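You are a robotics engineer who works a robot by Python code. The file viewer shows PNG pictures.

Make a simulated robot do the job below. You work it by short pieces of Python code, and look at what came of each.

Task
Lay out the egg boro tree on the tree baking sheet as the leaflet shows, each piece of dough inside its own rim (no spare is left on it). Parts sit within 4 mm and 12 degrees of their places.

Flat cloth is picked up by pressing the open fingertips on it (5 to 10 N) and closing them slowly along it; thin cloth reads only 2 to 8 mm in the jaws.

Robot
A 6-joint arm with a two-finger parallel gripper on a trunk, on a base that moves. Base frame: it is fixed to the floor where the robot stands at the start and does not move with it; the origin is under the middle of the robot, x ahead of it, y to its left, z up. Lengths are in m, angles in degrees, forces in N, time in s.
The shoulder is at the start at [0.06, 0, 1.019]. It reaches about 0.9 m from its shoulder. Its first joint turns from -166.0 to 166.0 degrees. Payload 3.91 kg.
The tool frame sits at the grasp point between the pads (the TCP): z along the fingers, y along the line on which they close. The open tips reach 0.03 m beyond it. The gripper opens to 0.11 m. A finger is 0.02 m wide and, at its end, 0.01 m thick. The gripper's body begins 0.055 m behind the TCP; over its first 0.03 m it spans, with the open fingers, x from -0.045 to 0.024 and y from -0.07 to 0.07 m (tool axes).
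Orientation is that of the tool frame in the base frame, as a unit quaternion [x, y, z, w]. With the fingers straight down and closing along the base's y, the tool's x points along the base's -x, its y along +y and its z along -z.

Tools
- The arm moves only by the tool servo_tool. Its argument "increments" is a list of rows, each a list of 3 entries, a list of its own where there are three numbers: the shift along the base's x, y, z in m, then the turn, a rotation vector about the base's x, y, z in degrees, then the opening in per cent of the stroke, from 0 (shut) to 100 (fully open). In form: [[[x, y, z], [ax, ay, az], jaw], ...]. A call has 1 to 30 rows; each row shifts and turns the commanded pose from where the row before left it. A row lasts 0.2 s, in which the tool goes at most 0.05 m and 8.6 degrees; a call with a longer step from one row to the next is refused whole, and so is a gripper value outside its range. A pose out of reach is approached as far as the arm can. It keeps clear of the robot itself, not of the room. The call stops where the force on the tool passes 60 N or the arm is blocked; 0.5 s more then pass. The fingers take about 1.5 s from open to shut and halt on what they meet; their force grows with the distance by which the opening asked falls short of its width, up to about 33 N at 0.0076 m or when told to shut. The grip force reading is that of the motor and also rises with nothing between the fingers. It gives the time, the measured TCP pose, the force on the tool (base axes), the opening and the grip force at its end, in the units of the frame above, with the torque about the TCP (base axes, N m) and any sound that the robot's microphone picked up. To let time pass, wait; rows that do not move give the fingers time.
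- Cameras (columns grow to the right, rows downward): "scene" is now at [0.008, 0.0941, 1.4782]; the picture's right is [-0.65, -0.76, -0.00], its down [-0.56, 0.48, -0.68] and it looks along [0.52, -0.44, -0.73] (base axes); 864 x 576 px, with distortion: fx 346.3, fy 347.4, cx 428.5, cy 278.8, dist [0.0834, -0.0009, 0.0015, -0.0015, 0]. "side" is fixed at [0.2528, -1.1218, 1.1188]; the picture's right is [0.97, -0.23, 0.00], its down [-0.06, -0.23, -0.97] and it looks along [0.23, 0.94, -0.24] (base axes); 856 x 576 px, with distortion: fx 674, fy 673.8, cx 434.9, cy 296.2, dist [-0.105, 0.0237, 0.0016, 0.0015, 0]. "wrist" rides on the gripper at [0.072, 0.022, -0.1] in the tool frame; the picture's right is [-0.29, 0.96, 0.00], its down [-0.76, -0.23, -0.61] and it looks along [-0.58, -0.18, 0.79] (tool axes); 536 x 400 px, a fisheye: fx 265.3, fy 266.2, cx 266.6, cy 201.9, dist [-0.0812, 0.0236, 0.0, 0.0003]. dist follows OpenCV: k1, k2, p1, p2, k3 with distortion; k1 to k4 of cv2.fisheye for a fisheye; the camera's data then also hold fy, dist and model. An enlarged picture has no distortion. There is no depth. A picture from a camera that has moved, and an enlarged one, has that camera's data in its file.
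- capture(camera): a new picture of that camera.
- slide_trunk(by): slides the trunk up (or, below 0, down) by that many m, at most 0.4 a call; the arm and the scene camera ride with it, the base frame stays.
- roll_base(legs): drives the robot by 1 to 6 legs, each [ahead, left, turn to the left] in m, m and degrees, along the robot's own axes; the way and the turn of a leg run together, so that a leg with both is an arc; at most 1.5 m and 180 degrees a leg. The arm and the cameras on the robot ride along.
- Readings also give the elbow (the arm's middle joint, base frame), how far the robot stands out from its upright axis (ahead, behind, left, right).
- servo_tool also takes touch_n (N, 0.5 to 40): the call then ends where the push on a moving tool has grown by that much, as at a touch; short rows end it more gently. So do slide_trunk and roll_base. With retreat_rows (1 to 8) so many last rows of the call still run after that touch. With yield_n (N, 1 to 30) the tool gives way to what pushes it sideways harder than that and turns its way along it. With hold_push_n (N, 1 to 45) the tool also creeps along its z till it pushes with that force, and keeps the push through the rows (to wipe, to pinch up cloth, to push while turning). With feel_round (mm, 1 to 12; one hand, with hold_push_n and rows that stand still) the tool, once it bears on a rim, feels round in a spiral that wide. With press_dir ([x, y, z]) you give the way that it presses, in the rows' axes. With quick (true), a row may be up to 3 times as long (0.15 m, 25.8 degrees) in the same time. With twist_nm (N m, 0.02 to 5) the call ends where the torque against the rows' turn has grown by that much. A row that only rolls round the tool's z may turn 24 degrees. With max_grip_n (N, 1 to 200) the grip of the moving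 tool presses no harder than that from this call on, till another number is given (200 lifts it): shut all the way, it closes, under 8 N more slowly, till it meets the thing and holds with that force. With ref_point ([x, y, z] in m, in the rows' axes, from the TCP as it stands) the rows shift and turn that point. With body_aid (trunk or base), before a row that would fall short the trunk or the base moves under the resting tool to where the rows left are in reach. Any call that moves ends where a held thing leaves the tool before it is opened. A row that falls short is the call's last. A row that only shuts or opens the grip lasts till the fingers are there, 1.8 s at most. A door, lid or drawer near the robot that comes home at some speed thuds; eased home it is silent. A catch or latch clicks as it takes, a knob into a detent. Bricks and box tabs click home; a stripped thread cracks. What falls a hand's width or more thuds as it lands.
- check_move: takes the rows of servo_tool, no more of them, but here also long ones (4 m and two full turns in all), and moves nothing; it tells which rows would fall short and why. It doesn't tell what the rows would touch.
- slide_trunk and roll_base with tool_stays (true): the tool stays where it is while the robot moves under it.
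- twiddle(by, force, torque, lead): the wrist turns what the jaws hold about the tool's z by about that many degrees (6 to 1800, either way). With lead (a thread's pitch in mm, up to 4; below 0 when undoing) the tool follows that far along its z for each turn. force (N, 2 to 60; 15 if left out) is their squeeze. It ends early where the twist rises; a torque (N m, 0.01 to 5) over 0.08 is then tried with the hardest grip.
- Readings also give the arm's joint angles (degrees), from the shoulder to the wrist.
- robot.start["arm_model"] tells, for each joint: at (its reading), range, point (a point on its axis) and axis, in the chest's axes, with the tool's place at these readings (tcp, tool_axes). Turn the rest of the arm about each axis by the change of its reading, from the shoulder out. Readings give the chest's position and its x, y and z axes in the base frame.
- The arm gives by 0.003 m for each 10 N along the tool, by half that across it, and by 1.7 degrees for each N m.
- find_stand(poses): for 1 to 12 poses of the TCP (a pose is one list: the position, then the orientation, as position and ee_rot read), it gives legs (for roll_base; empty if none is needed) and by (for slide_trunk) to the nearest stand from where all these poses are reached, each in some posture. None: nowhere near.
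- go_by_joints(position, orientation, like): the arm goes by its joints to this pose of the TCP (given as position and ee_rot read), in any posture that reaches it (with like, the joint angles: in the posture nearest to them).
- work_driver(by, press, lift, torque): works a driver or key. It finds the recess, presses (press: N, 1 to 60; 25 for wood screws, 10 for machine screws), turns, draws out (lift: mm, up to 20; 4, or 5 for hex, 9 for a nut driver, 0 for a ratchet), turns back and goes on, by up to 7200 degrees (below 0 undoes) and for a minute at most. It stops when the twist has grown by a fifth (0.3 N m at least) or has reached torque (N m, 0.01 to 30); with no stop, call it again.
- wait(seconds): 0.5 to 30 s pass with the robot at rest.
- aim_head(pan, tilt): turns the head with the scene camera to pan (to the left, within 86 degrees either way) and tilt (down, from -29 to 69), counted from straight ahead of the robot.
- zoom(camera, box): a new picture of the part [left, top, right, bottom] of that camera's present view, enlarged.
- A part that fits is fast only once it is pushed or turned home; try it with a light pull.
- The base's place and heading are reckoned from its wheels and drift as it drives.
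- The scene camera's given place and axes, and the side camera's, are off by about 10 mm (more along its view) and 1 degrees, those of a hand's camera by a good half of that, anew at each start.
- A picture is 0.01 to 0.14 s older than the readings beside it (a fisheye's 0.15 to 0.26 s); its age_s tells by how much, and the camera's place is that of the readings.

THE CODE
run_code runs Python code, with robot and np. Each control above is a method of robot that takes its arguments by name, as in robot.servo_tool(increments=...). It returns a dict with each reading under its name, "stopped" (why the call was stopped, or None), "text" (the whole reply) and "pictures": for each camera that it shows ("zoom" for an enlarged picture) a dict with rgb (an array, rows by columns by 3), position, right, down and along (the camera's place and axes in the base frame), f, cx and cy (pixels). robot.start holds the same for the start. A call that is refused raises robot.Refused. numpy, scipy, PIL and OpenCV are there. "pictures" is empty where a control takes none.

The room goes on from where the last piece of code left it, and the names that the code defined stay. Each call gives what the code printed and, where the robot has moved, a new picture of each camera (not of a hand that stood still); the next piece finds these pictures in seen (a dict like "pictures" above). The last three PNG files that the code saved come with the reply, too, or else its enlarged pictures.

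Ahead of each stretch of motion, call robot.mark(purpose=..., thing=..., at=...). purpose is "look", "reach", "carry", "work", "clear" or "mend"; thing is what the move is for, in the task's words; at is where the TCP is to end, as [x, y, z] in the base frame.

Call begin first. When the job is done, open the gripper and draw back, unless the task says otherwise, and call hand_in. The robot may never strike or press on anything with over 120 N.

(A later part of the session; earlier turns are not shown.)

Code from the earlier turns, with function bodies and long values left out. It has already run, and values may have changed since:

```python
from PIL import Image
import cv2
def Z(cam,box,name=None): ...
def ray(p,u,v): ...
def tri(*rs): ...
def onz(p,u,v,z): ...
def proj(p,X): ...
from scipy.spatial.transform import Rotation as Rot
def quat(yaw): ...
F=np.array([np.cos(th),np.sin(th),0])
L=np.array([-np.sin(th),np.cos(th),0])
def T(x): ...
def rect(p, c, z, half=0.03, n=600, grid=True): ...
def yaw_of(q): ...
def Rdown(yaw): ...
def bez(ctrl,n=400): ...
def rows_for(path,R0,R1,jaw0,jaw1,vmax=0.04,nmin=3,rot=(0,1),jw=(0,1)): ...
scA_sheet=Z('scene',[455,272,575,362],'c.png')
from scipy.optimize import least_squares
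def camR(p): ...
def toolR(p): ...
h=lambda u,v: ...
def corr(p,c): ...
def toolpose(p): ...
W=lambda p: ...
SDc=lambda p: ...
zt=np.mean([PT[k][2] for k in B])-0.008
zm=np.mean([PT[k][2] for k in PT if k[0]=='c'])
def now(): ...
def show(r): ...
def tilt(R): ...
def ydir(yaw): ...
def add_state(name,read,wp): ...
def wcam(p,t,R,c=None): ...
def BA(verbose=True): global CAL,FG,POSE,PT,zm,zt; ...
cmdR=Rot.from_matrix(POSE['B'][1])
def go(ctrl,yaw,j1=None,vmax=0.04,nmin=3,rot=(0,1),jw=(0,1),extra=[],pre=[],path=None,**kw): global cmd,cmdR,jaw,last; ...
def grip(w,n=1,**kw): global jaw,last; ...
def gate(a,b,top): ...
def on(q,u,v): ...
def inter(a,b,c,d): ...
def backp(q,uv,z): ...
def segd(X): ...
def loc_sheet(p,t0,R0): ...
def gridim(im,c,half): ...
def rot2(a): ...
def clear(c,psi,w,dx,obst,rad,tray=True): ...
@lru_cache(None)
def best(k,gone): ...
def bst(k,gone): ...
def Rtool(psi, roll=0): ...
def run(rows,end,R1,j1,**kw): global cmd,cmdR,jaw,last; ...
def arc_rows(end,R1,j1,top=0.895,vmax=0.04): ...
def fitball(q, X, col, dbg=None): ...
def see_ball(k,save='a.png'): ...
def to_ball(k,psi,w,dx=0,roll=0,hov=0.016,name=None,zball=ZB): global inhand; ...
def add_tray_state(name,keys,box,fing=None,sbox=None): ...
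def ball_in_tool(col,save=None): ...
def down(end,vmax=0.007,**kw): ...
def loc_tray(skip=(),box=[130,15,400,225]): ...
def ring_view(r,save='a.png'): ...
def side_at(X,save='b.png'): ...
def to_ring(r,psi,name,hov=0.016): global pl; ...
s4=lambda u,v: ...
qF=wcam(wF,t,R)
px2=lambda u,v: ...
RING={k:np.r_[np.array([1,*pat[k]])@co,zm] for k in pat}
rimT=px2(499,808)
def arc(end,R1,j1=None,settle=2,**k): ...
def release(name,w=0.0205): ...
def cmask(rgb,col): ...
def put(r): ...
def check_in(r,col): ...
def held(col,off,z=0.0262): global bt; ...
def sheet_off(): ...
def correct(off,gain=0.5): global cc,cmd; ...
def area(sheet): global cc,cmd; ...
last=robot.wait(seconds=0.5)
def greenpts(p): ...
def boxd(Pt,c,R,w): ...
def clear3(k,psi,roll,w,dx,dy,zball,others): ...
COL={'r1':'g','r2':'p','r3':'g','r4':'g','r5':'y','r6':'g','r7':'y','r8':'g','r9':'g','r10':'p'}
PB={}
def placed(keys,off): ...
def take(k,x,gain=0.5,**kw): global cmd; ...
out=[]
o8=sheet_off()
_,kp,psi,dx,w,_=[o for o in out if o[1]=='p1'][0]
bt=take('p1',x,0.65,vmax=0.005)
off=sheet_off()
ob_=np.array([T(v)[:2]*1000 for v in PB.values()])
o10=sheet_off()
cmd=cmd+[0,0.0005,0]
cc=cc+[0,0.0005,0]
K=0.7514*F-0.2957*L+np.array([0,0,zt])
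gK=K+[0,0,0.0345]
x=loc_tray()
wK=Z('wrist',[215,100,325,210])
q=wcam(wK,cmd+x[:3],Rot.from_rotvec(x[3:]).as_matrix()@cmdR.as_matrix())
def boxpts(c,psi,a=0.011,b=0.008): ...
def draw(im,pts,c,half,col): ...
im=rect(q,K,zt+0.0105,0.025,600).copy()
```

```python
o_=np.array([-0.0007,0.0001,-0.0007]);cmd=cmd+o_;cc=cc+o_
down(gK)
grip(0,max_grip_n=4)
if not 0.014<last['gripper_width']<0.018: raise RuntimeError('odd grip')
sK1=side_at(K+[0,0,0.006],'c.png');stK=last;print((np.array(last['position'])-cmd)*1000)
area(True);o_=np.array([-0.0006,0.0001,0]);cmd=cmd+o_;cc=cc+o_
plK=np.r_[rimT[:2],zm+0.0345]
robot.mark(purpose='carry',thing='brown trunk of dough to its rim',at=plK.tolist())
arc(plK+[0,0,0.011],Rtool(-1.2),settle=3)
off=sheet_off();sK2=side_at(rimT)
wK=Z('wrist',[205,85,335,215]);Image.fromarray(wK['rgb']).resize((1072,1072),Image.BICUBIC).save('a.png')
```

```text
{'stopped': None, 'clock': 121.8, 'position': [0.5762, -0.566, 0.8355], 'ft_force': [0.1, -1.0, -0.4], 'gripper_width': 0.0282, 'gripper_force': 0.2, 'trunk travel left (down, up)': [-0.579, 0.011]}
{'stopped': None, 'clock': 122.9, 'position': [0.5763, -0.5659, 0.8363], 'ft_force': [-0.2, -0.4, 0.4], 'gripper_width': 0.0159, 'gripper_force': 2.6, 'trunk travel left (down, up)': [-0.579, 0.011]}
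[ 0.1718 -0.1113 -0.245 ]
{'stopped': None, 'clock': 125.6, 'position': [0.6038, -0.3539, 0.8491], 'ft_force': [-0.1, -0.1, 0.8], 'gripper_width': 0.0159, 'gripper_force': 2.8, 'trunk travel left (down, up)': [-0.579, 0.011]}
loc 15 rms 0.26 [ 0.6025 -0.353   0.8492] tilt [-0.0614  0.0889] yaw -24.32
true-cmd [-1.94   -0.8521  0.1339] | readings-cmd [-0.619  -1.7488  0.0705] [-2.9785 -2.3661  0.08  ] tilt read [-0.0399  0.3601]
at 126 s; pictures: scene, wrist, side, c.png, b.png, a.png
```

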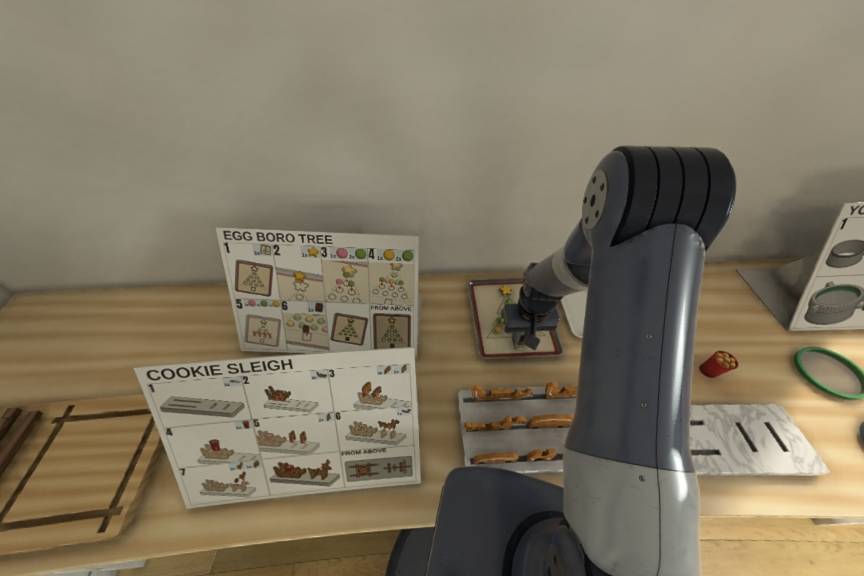

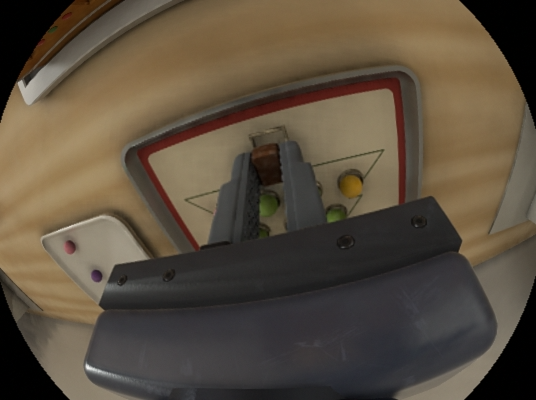

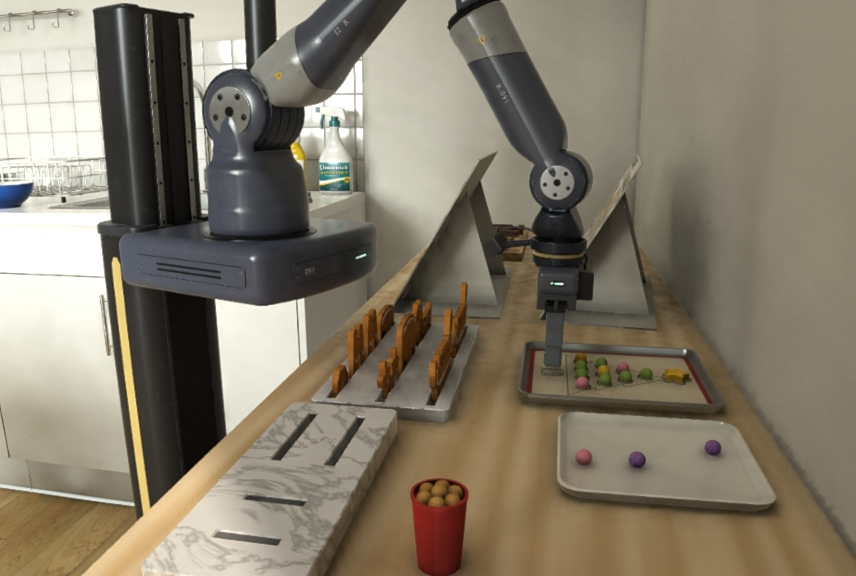

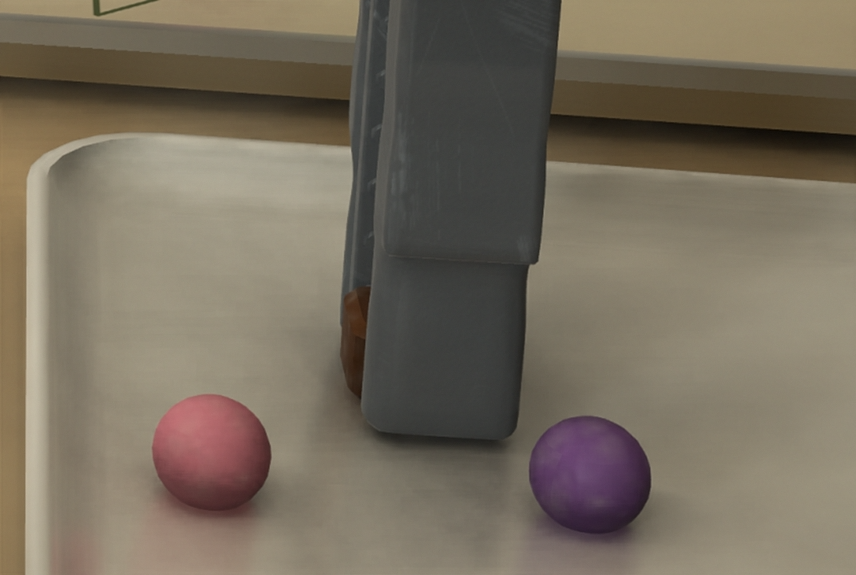

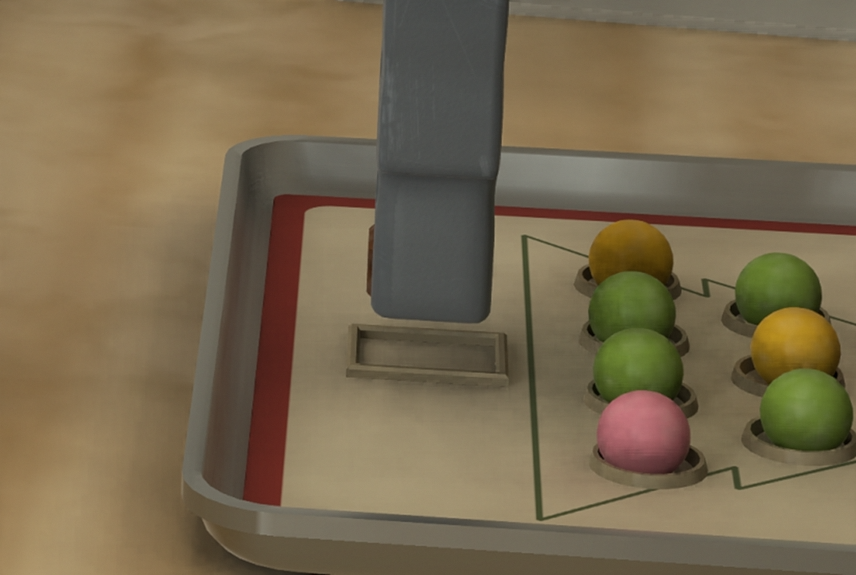

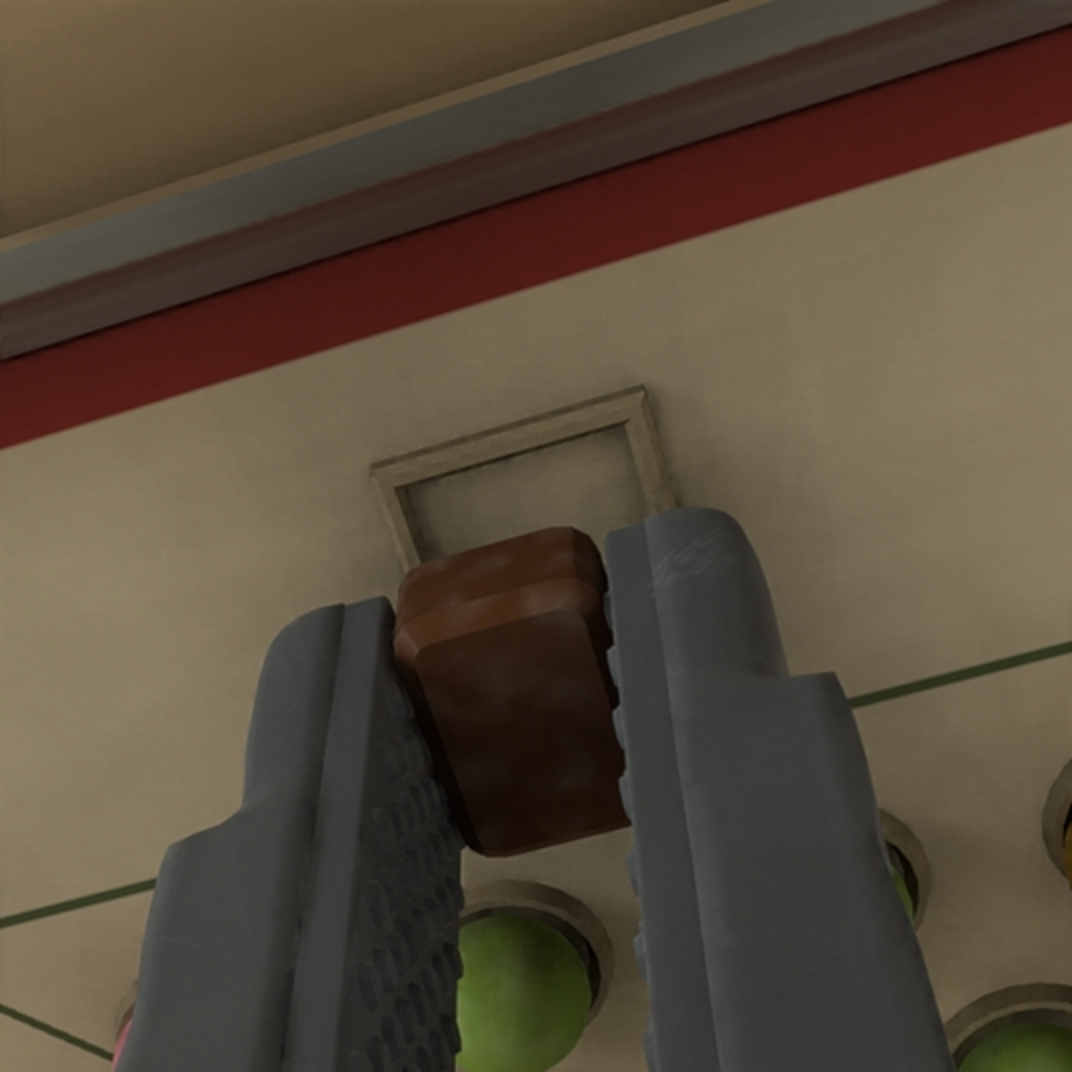

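```python
q0=wcam(wK,np.zeros(3),np.eye(3))
for ztop in (0.0222,0.0228):
    a=np.array([onz(q0,*h(*uv),ztop) for uv in [(416,654),(585,608),(490,853),(629,822)]]);print(ztop,a[:,:2]*1000)
rimc=[onz(qF,*h(*uv),zm+0.0013) for uv in [(718,447),(782,570)]]  # near right, near left outer corners
print([T(v-rimT)*1000 for v in rimc])
wK3=Z('wrist',[170,110,400,225])
im=cv2.GaussianBlur(wK3['rgb'].astype(np.float32),(0,0),0.6)
def greenpts(p):
    im=cv2.GaussianBlur(p['rgb'].astype(np.float32),(0,0),0.6);r_,g_,b_=im[...,0],im[...,1],im[...,2]
    bg=cv2.morphologyEx(r_,cv2.MORPH_CLOSE,np.ones((9,9),np.uint8))
    m=(g_>r_*0.93)&(g_>b_*1.2)&(r_<0.8*bg)&(bg>70)
    v,u=np.nonzero(m);return np.stack([u,v],1).astype(float)
R0=cmdR.as_matrix();uv=greenpts(wK3);t0=cmd+[-0.0019,-0.001,0]
uv=uv[np.abs(segd(backp(wcam(wK3,t0,R0),uv,zm)))<0.0018];print(len(uv))
pose=lambda x:(cmd+x[:3],Rot.from_rotvec(x[3:]).as_matrix()@R0)
def f(x):
    t,R=pose(x)
    return np.r_[segd(backp(wcam(wK3,t,R),uv,zm))/0.0003*np.sqrt(100/len(uv)),
      (proj(wcam(wK,t,R),rimc)-[h(371,467),h(643,385)]).ravel()/0.8,
      (proj(SDc(sK2),t+R@np.array([0,-0.0165,0.03]))[0]-[431,321])/2,x[:3]/0.003,x[3:5]/0.003,x[5]/0.01]
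x=least_squares(f,np.zeros(6),x_scale=0.001,loss='soft_l1').x
print('true-cmd',x[:3]*1000,T(x[:3])*1000,np.degrees(x[3:]),f(x)[-12:-6],'cc',cc*1000)
t,R=pose(x);print('ball pt',T(t+R@[0,0,0.033]-rimT)*1000)
```

```text
0.0222 [[  8.088   -6.5756]
 [  8.0618   6.4641]
 [-10.5685  -6.5696]
 [-10.9572   4.8152]]
0.0228 [[  7.7877  -6.6971]
 [  7.7614   6.4029]
 [-10.9551  -6.6911]
 [-11.3457   4.7464]]
[array([-15.1076, -10.4913,   1.3   ]), array([-14.784 ,  12.5845,   1.3   ])]
1370
true-cmd [-0.9319 -1.386  -1.0187] [-0.3162 -1.64   -1.0187] [0.0725 0.2077 0.0018] [-0.655   2.7841  0.9765  2.5812  0.3959 -0.0188] cc [-0.05 -0.03  0.5 ]
ball pt [-0.4426 -1.6482 11.4815]
at 126 s; pictures: 331_zoom.png
```

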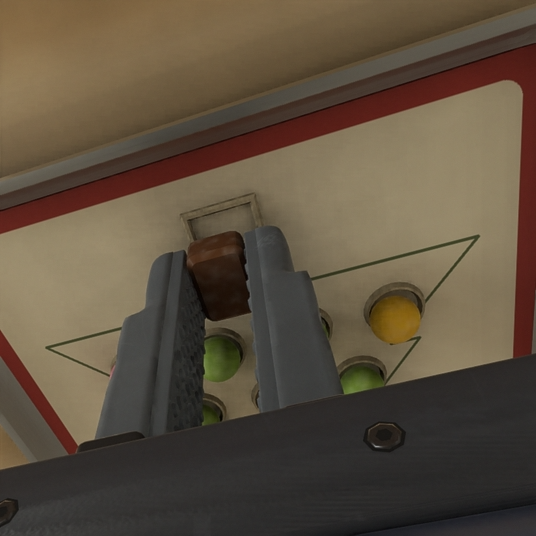

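```python
qk=wcam(wK,t,R)
nc=np.array([onz(qk,*h(*uv),zm+0.0015) for uv in [(372,472),(645,392),(398,488),(627,421)]])
print([T(v-rimT)*1000 for v in nc])
sc_=np.array([onz(SDc(sK2),*uv,zm+0.0015) for uv in [(350,326),(506,333),(508,378),(346,369)]])
print([T(v-rimT)*1000 for v in sc_],T(sc_.mean(0)-rimT)*1000)
tc=t+R@np.array([-0.0011,-0.0001,0.033]);print('trunk',T(tc-rimT)*1000)
dl=(nc.mean(0)-tc)@L-0.0003;df=(sc_.mean(0)-tc)@F
print('need',df*1000,dl*1000)
```

```text
[array([-15.0882, -10.3096,   1.5   ]), array([-14.6252,  12.564 ,   1.5   ]), array([-13.1392,  -8.7726,   1.5   ]), array([-12.7803,  10.5568,   1.5   ])]
[array([-14.7095,  12.5529,   1.5   ]), array([14.2058, 13.2054,  1.5   ]), array([ 13.6995, -10.5955,   1.5   ]), array([-15.5606, -10.4516,   1.5   ])] [-0.5912  1.1778  1.5   ]
trunk [ 0.655  -1.7712 11.4773]
need -1.2462187681793564 2.480851381432932
at 126 s; pictures: none, as the robot has not moved
```

```python
cmd=cmd+[0,0,-0.0004]
e=cmd-0.0011*F+0.0019*L;e[2]=zm+0.0345
robot.mark(purpose='carry',thing='brown trunk of dough to its rim',at=e.tolist())
rows=rows_for(bez([cmd,e+[0,0,0.008],e+[0,0,0.006],e]),cmdR,cmdR,0,0,0.004)+[[[0,0,0],[0,0,0],0]]
run(rows,e,cmdR,0)
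side_at(rimT)
wK=Z('wrist',[215,105,325,215]);Image.fromarray(wK['rgb']).resize((1072,1072),Image.BICUBIC).save('a.png')
```

```text
{'stopped': None, 'clock': 126.7, 'position': [0.6034, -0.3513, 0.8391], 'ft_force': [-0.3, -0.1, 1.2], 'gripper_width': 0.0159, 'gripper_force': 2.5, 'trunk travel left (down, up)': [-0.579, 0.011]}
at 127 s; pictures: scene, wrist, side, b.png, a.png
```

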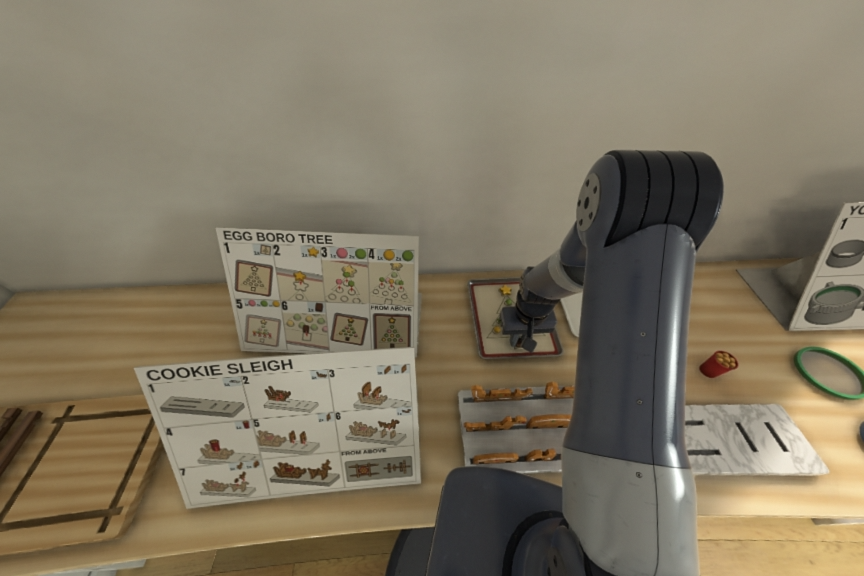

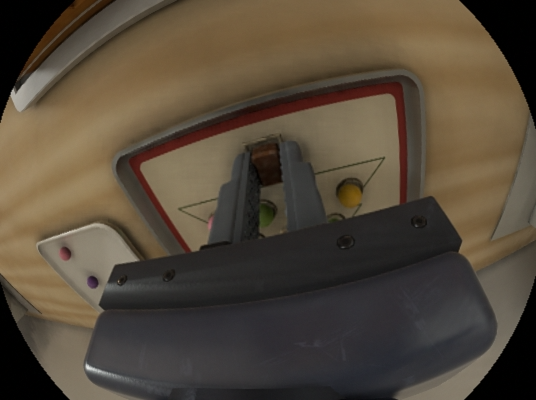

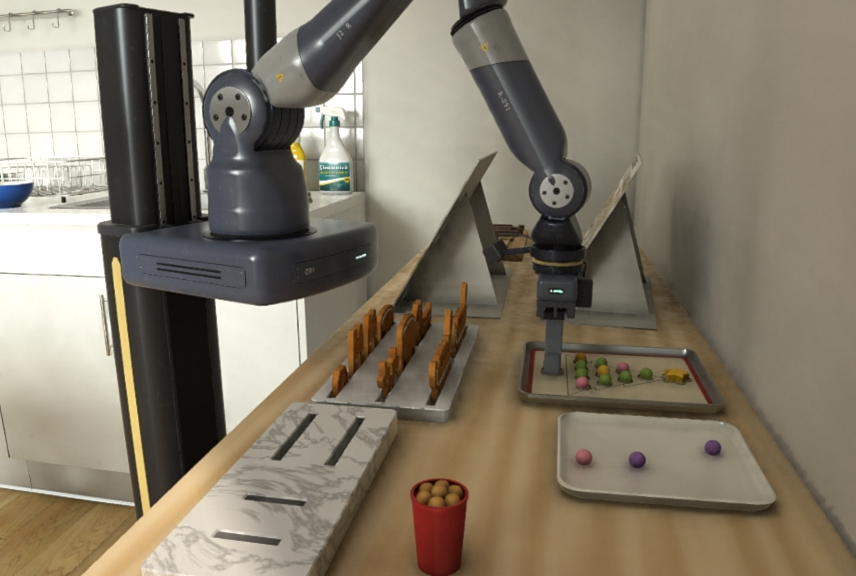

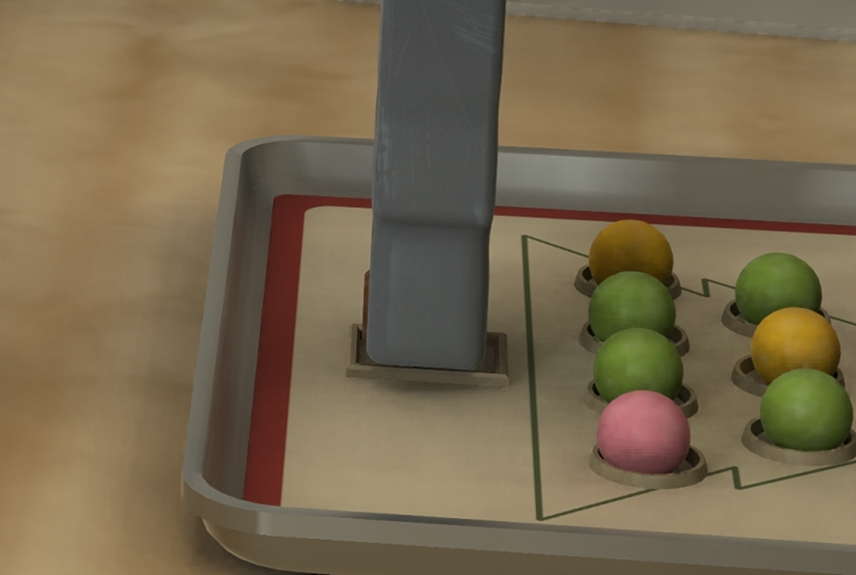

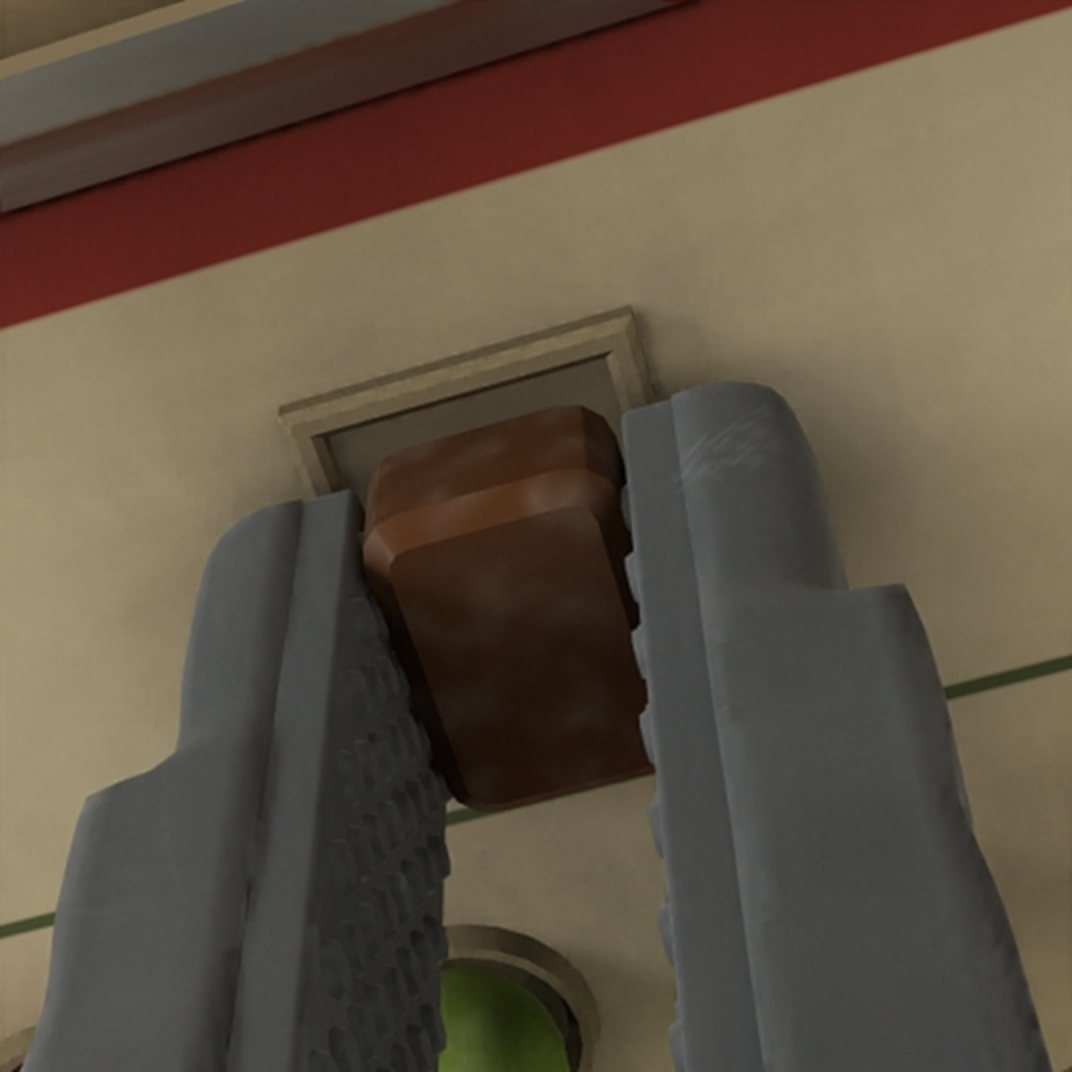

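```python
wK3=Z('wrist',[165,110,400,225]);sK3=side_at(rimT,None)
uv=greenpts(wK3);uv=uv[np.abs(segd(backp(wcam(wK3,cmd+[-0.0005,-0.0005,0.0005],R0),uv,zm)))<0.002];print(len(uv))
def f(x):
    t,R=pose(x)
    return np.r_[segd(backp(wcam(wK3,t,R),uv,zm))/0.0003*np.sqrt(100/len(uv)),
      (proj(wcam(wK,t,R),nc)-[h(280,415),h(633,315),h(313,436),h(608,353)]).ravel()/0.8,
      (proj(SDc(sK3),t+R@np.array([0,-0.0165,0.03]))[0]-[426,367])/1.5,x[:3]/0.003,x[3:5]/0.003,x[5]/0.01]
x=least_squares(f,np.zeros(6),x_scale=0.001,loss='soft_l1').x
t,R=pose(x);tc=t+R@np.array([-0.0011,-0.0001,0.0342])
print('true-cmd',T(x[:3])*1000,np.degrees(x[3:]),f(x)[-16:-6].round(1));print('trunk base - rim middle',T(tc-rimT)*1000-[-0.55,0.85,0])
Image.fromarray(sK3['rgb'][250:410,320:540]).resize((1320,960),Image.BICUBIC).save('a.png')
```

```text
1286
true-cmd [ 0.5887 -0.2843  0.3688] [-0.0082  0.0962  0.0243] [ 0.7  0.9 -1.5  0.6  1.2  0.3 -0.1 -0.4  1.6 -1.6]
trunk base - rim middle [1.0855 0.6161 0.6674]
at 127 s; pictures: a.png
```

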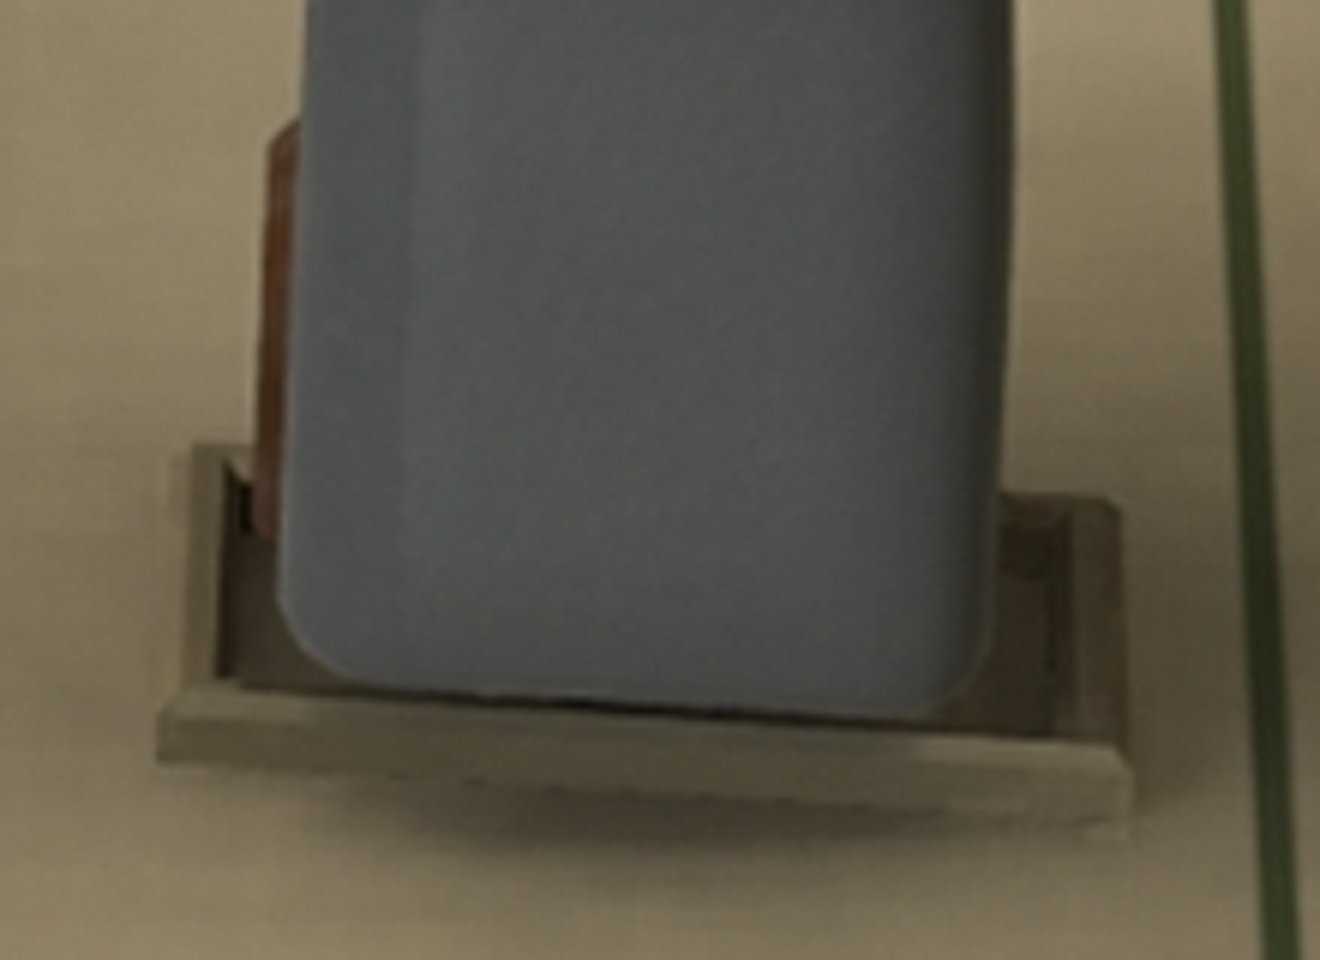

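```python
endp=0.72*F-0.20*L+np.array([0,0,0.975])
robot.mark(purpose='clear',thing='brown trunk of dough and the finished tree',at=endp.tolist())
grip(0.024)
rows=rows_for(bez([cmd,cmd+[0,0,0.06],cmd+[0,0,0.11],endp]),cmdR,cmdR,0.024,0.11,0.028,jw=(0.3,0.9))+[[[0,0,0],[0,0,0],100]]*2
run(rows,endp,cmdR,0.11)
fin_sc=Z('scene',[455,272,575,362],'a.png');fin_sd=Z('side',[530,325,705,425],'b.png')
```

```text
{'stopped': None, 'clock': 127.4, 'position': [0.6029, -0.3514, 0.8386], 'ft_force': [0.9, -1.8, -0.6], 'gripper_width': 0.0238, 'gripper_force': 0.1, 'trunk travel left (down, up)': [-0.579, 0.011]}
{'stopped': None, 'clock': 130.1, 'position': [0.5824, -0.4661, 0.9752], 'ft_force': [1.0, -0.4, -0.3], 'gripper_width': 0.1097, 'gripper_force': 0.0, 'trunk travel left (down, up)': [-0.579, 0.011]}
at 130 s; pictures: scene, wrist, side, a.png, b.png
```

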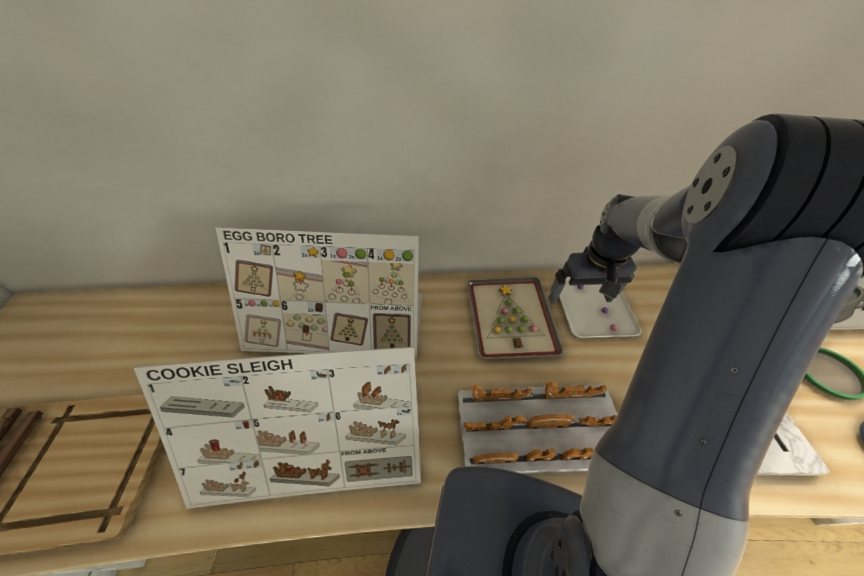

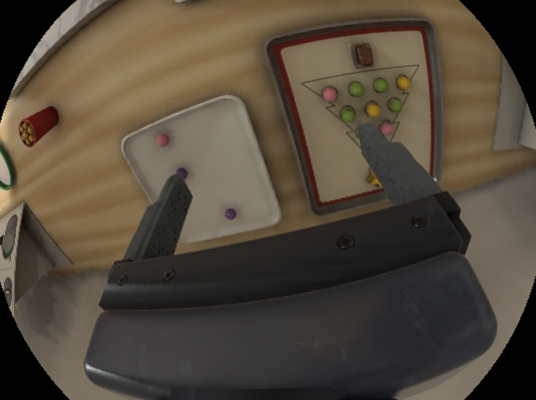

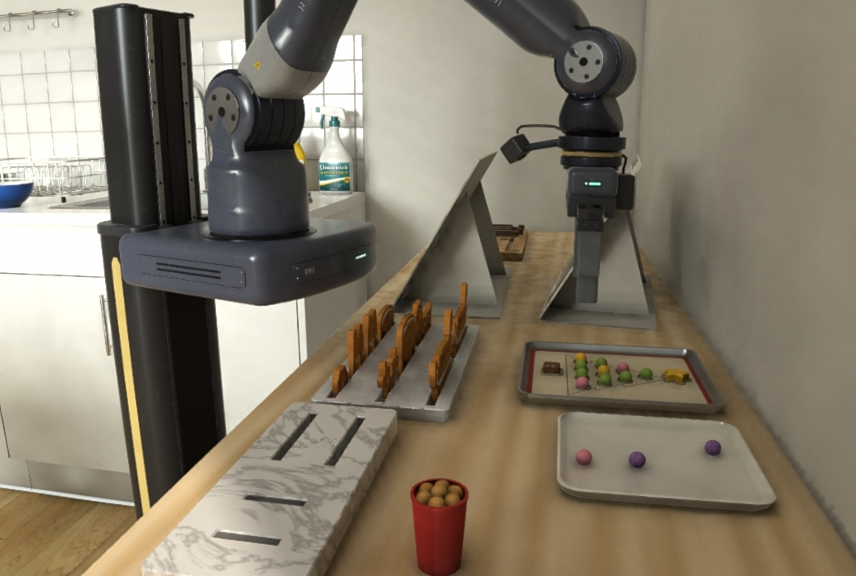

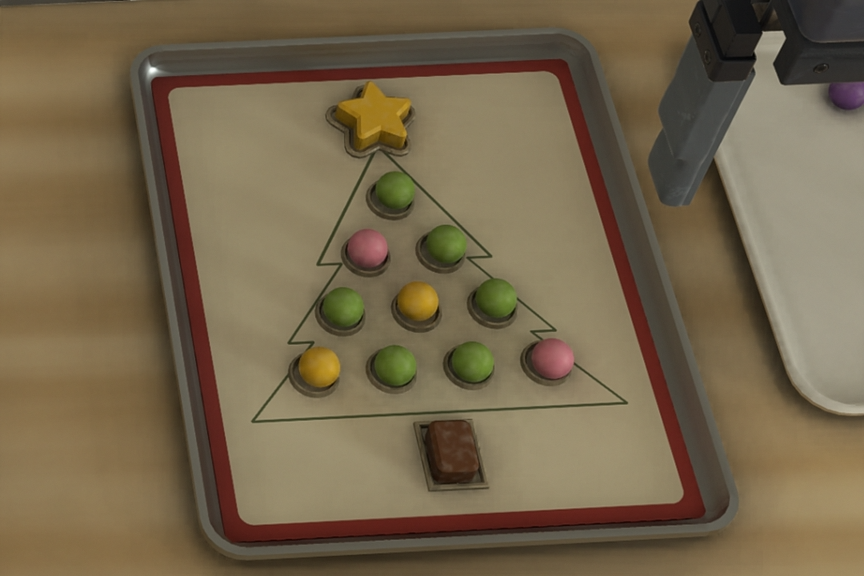

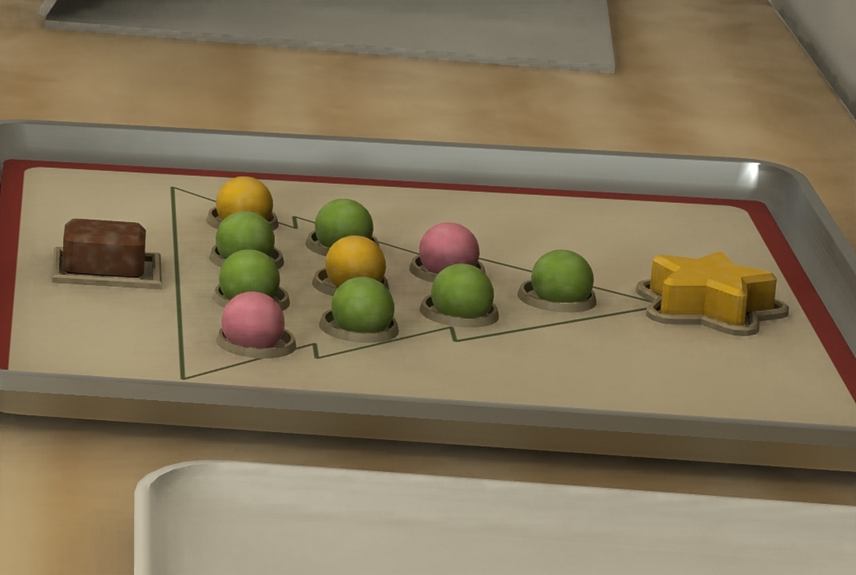

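```python
qsc=corr(scA_sheet,CAL['scA']);qsc['rgb']=fin_sc['rgb'];qsd=SDc(fin_sd)
fb={'r1':((395,189.5),(562.5,278.5)),'r2':((367.5,247.5),(449.5,250)),'r3':((446.5,243.5),(462.5,293)),'r4':((343.5,306),(344,225.5)),'r5':((418,300.5),(355.5,264)),'r6':((496,297.5),(363,307)),'r7':((319.5,367),(244.5,203)),'r8':((395.5,365),(245,238.5)),'r9':((472,361),(249.5,278.5)),'r10':((552.5,358),(253,322))}
for k,(a,b) in fb.items():
    X,e=tri(ray(qsc,*a),ray(qsd,*b));d=T(X-RING[k])*1000;print(k,COL[k],d.round(1),'off',round(np.hypot(*d[:2]),1))
Z('side',[525,345,625,412],'a.png');Z('side',[610,345,710,412],'b.png')
p=Z('wrist',[305,30,425,150]);Image.fromarray(p['rgb']).resize((900,900),Image.BICUBIC).save('c.png')
```

```text
r1 g [ 0.8 -1.4  6.2] off 1.6
r2 p [0.1 0.4 6.3] off 0.4
r3 g [ 0.2 -1.6  6.2] off 1.6
r4 g [-0.   0.1  6.4] off 0.1
r5 y [1.  0.4 6.3] off 1.1
r6 g [ 0.7 -0.5  6.1] off 0.9
r7 y [ 0.1 -0.6  6.3] off 0.6
r8 g [-0.8  0.2  6.4] off 0.8
r9 g [-0.6  0.4  6.1] off 0.7
r10 p [-1.1 -0.9  6.2] off 1.4
at 130 s; pictures: a.png, b.png, c.png
```

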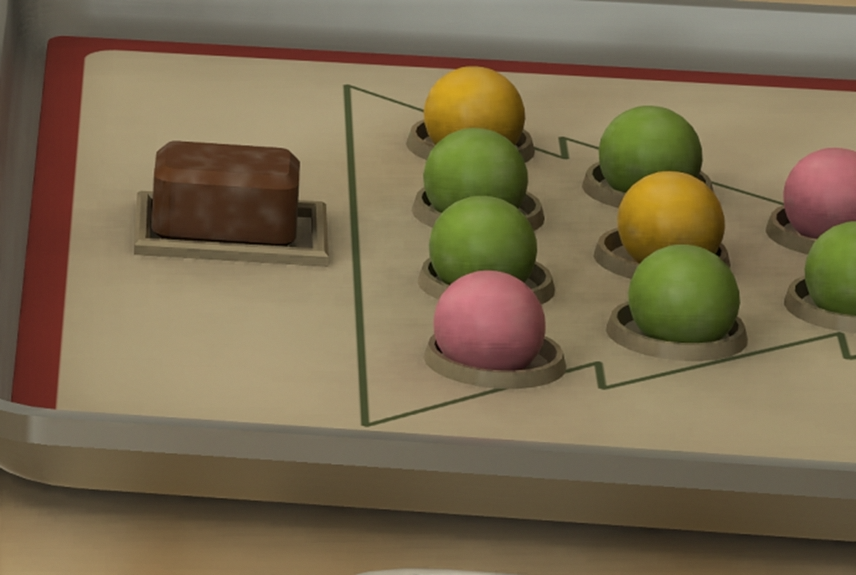

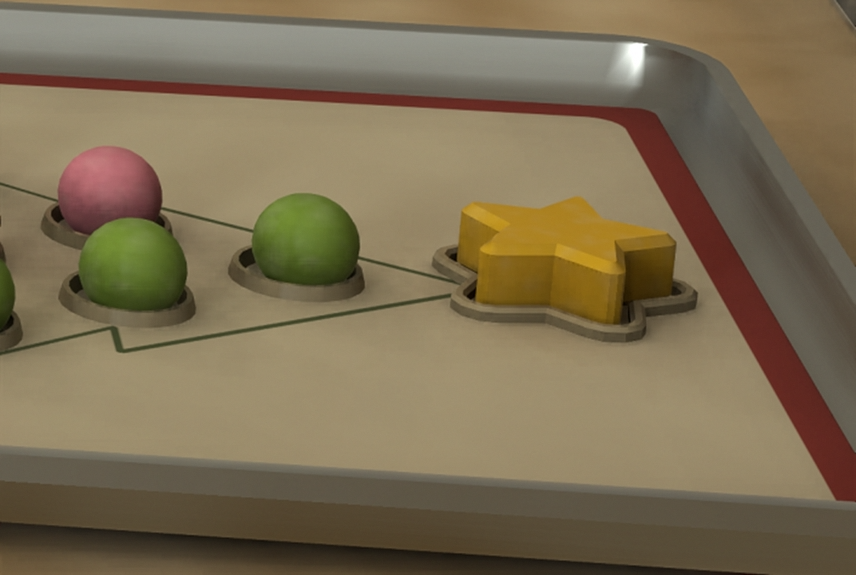

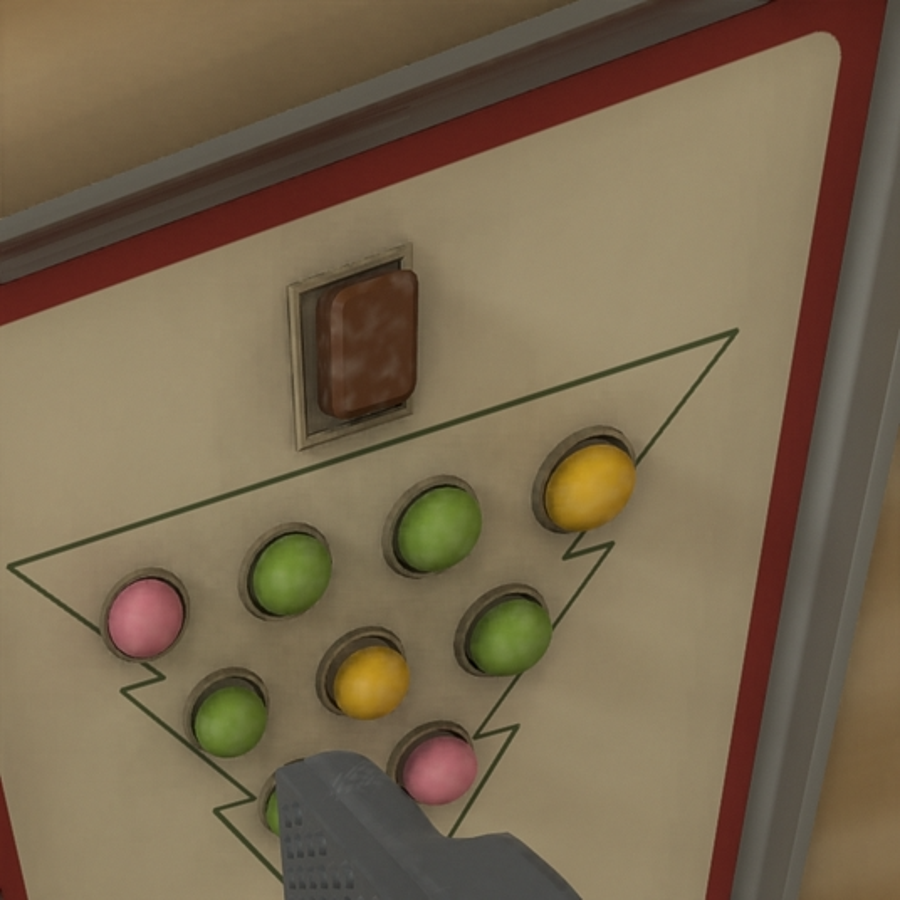

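```python
z1=Z('scene',[499,331,535,355],'a.png')
z2=Z('side',[534,357,570,381],'b.png')
z3=Z('wrist',[343,35,383,75]);Image.fromarray(z3['rgb']).resize((1072,1072),Image.BICUBIC).save('c.png')
for p in (z1,z2,z3): print(p['f'],p['cx'],p['cy'])
```

```text
5643.2 -999.1 -745.7
9748.8 -1271.3 -769.2
1832.3 -576.2 1542.0
at 130 s; pictures: a.png, b.png, c.png
```

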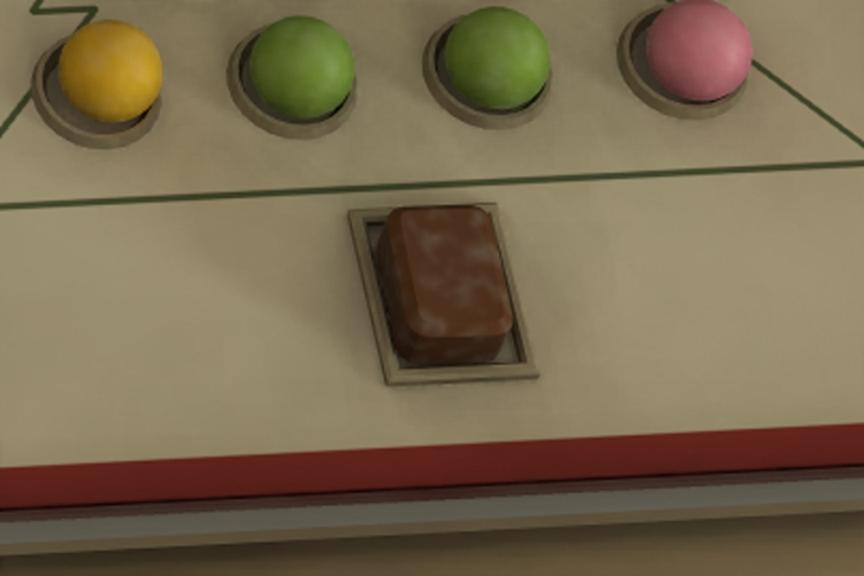

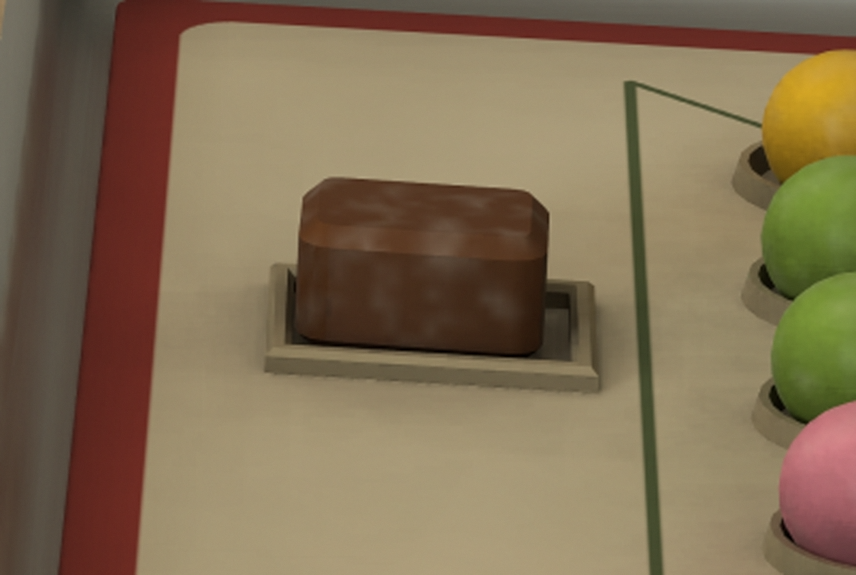

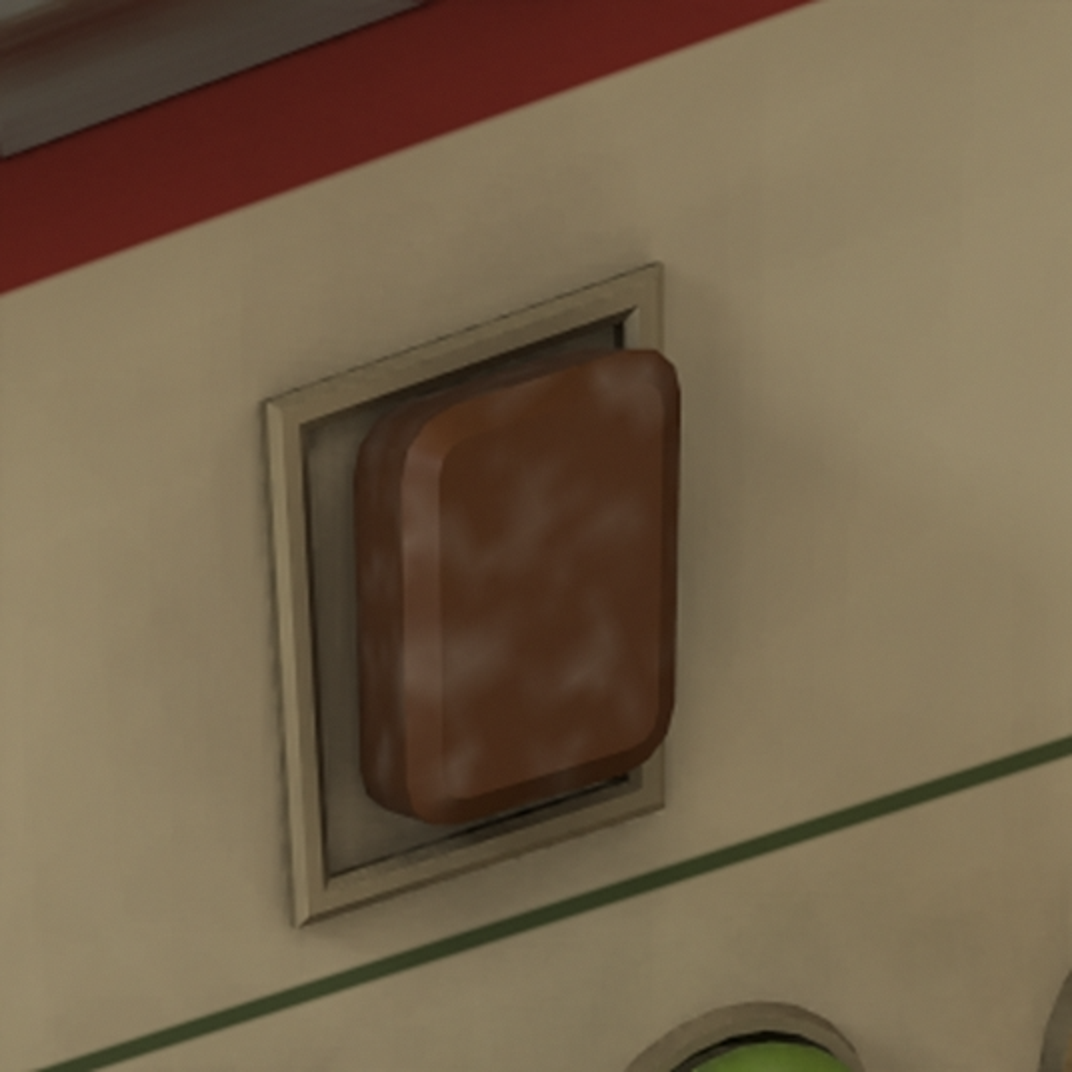

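Request:
hand_in()

```text
Handed in.
```

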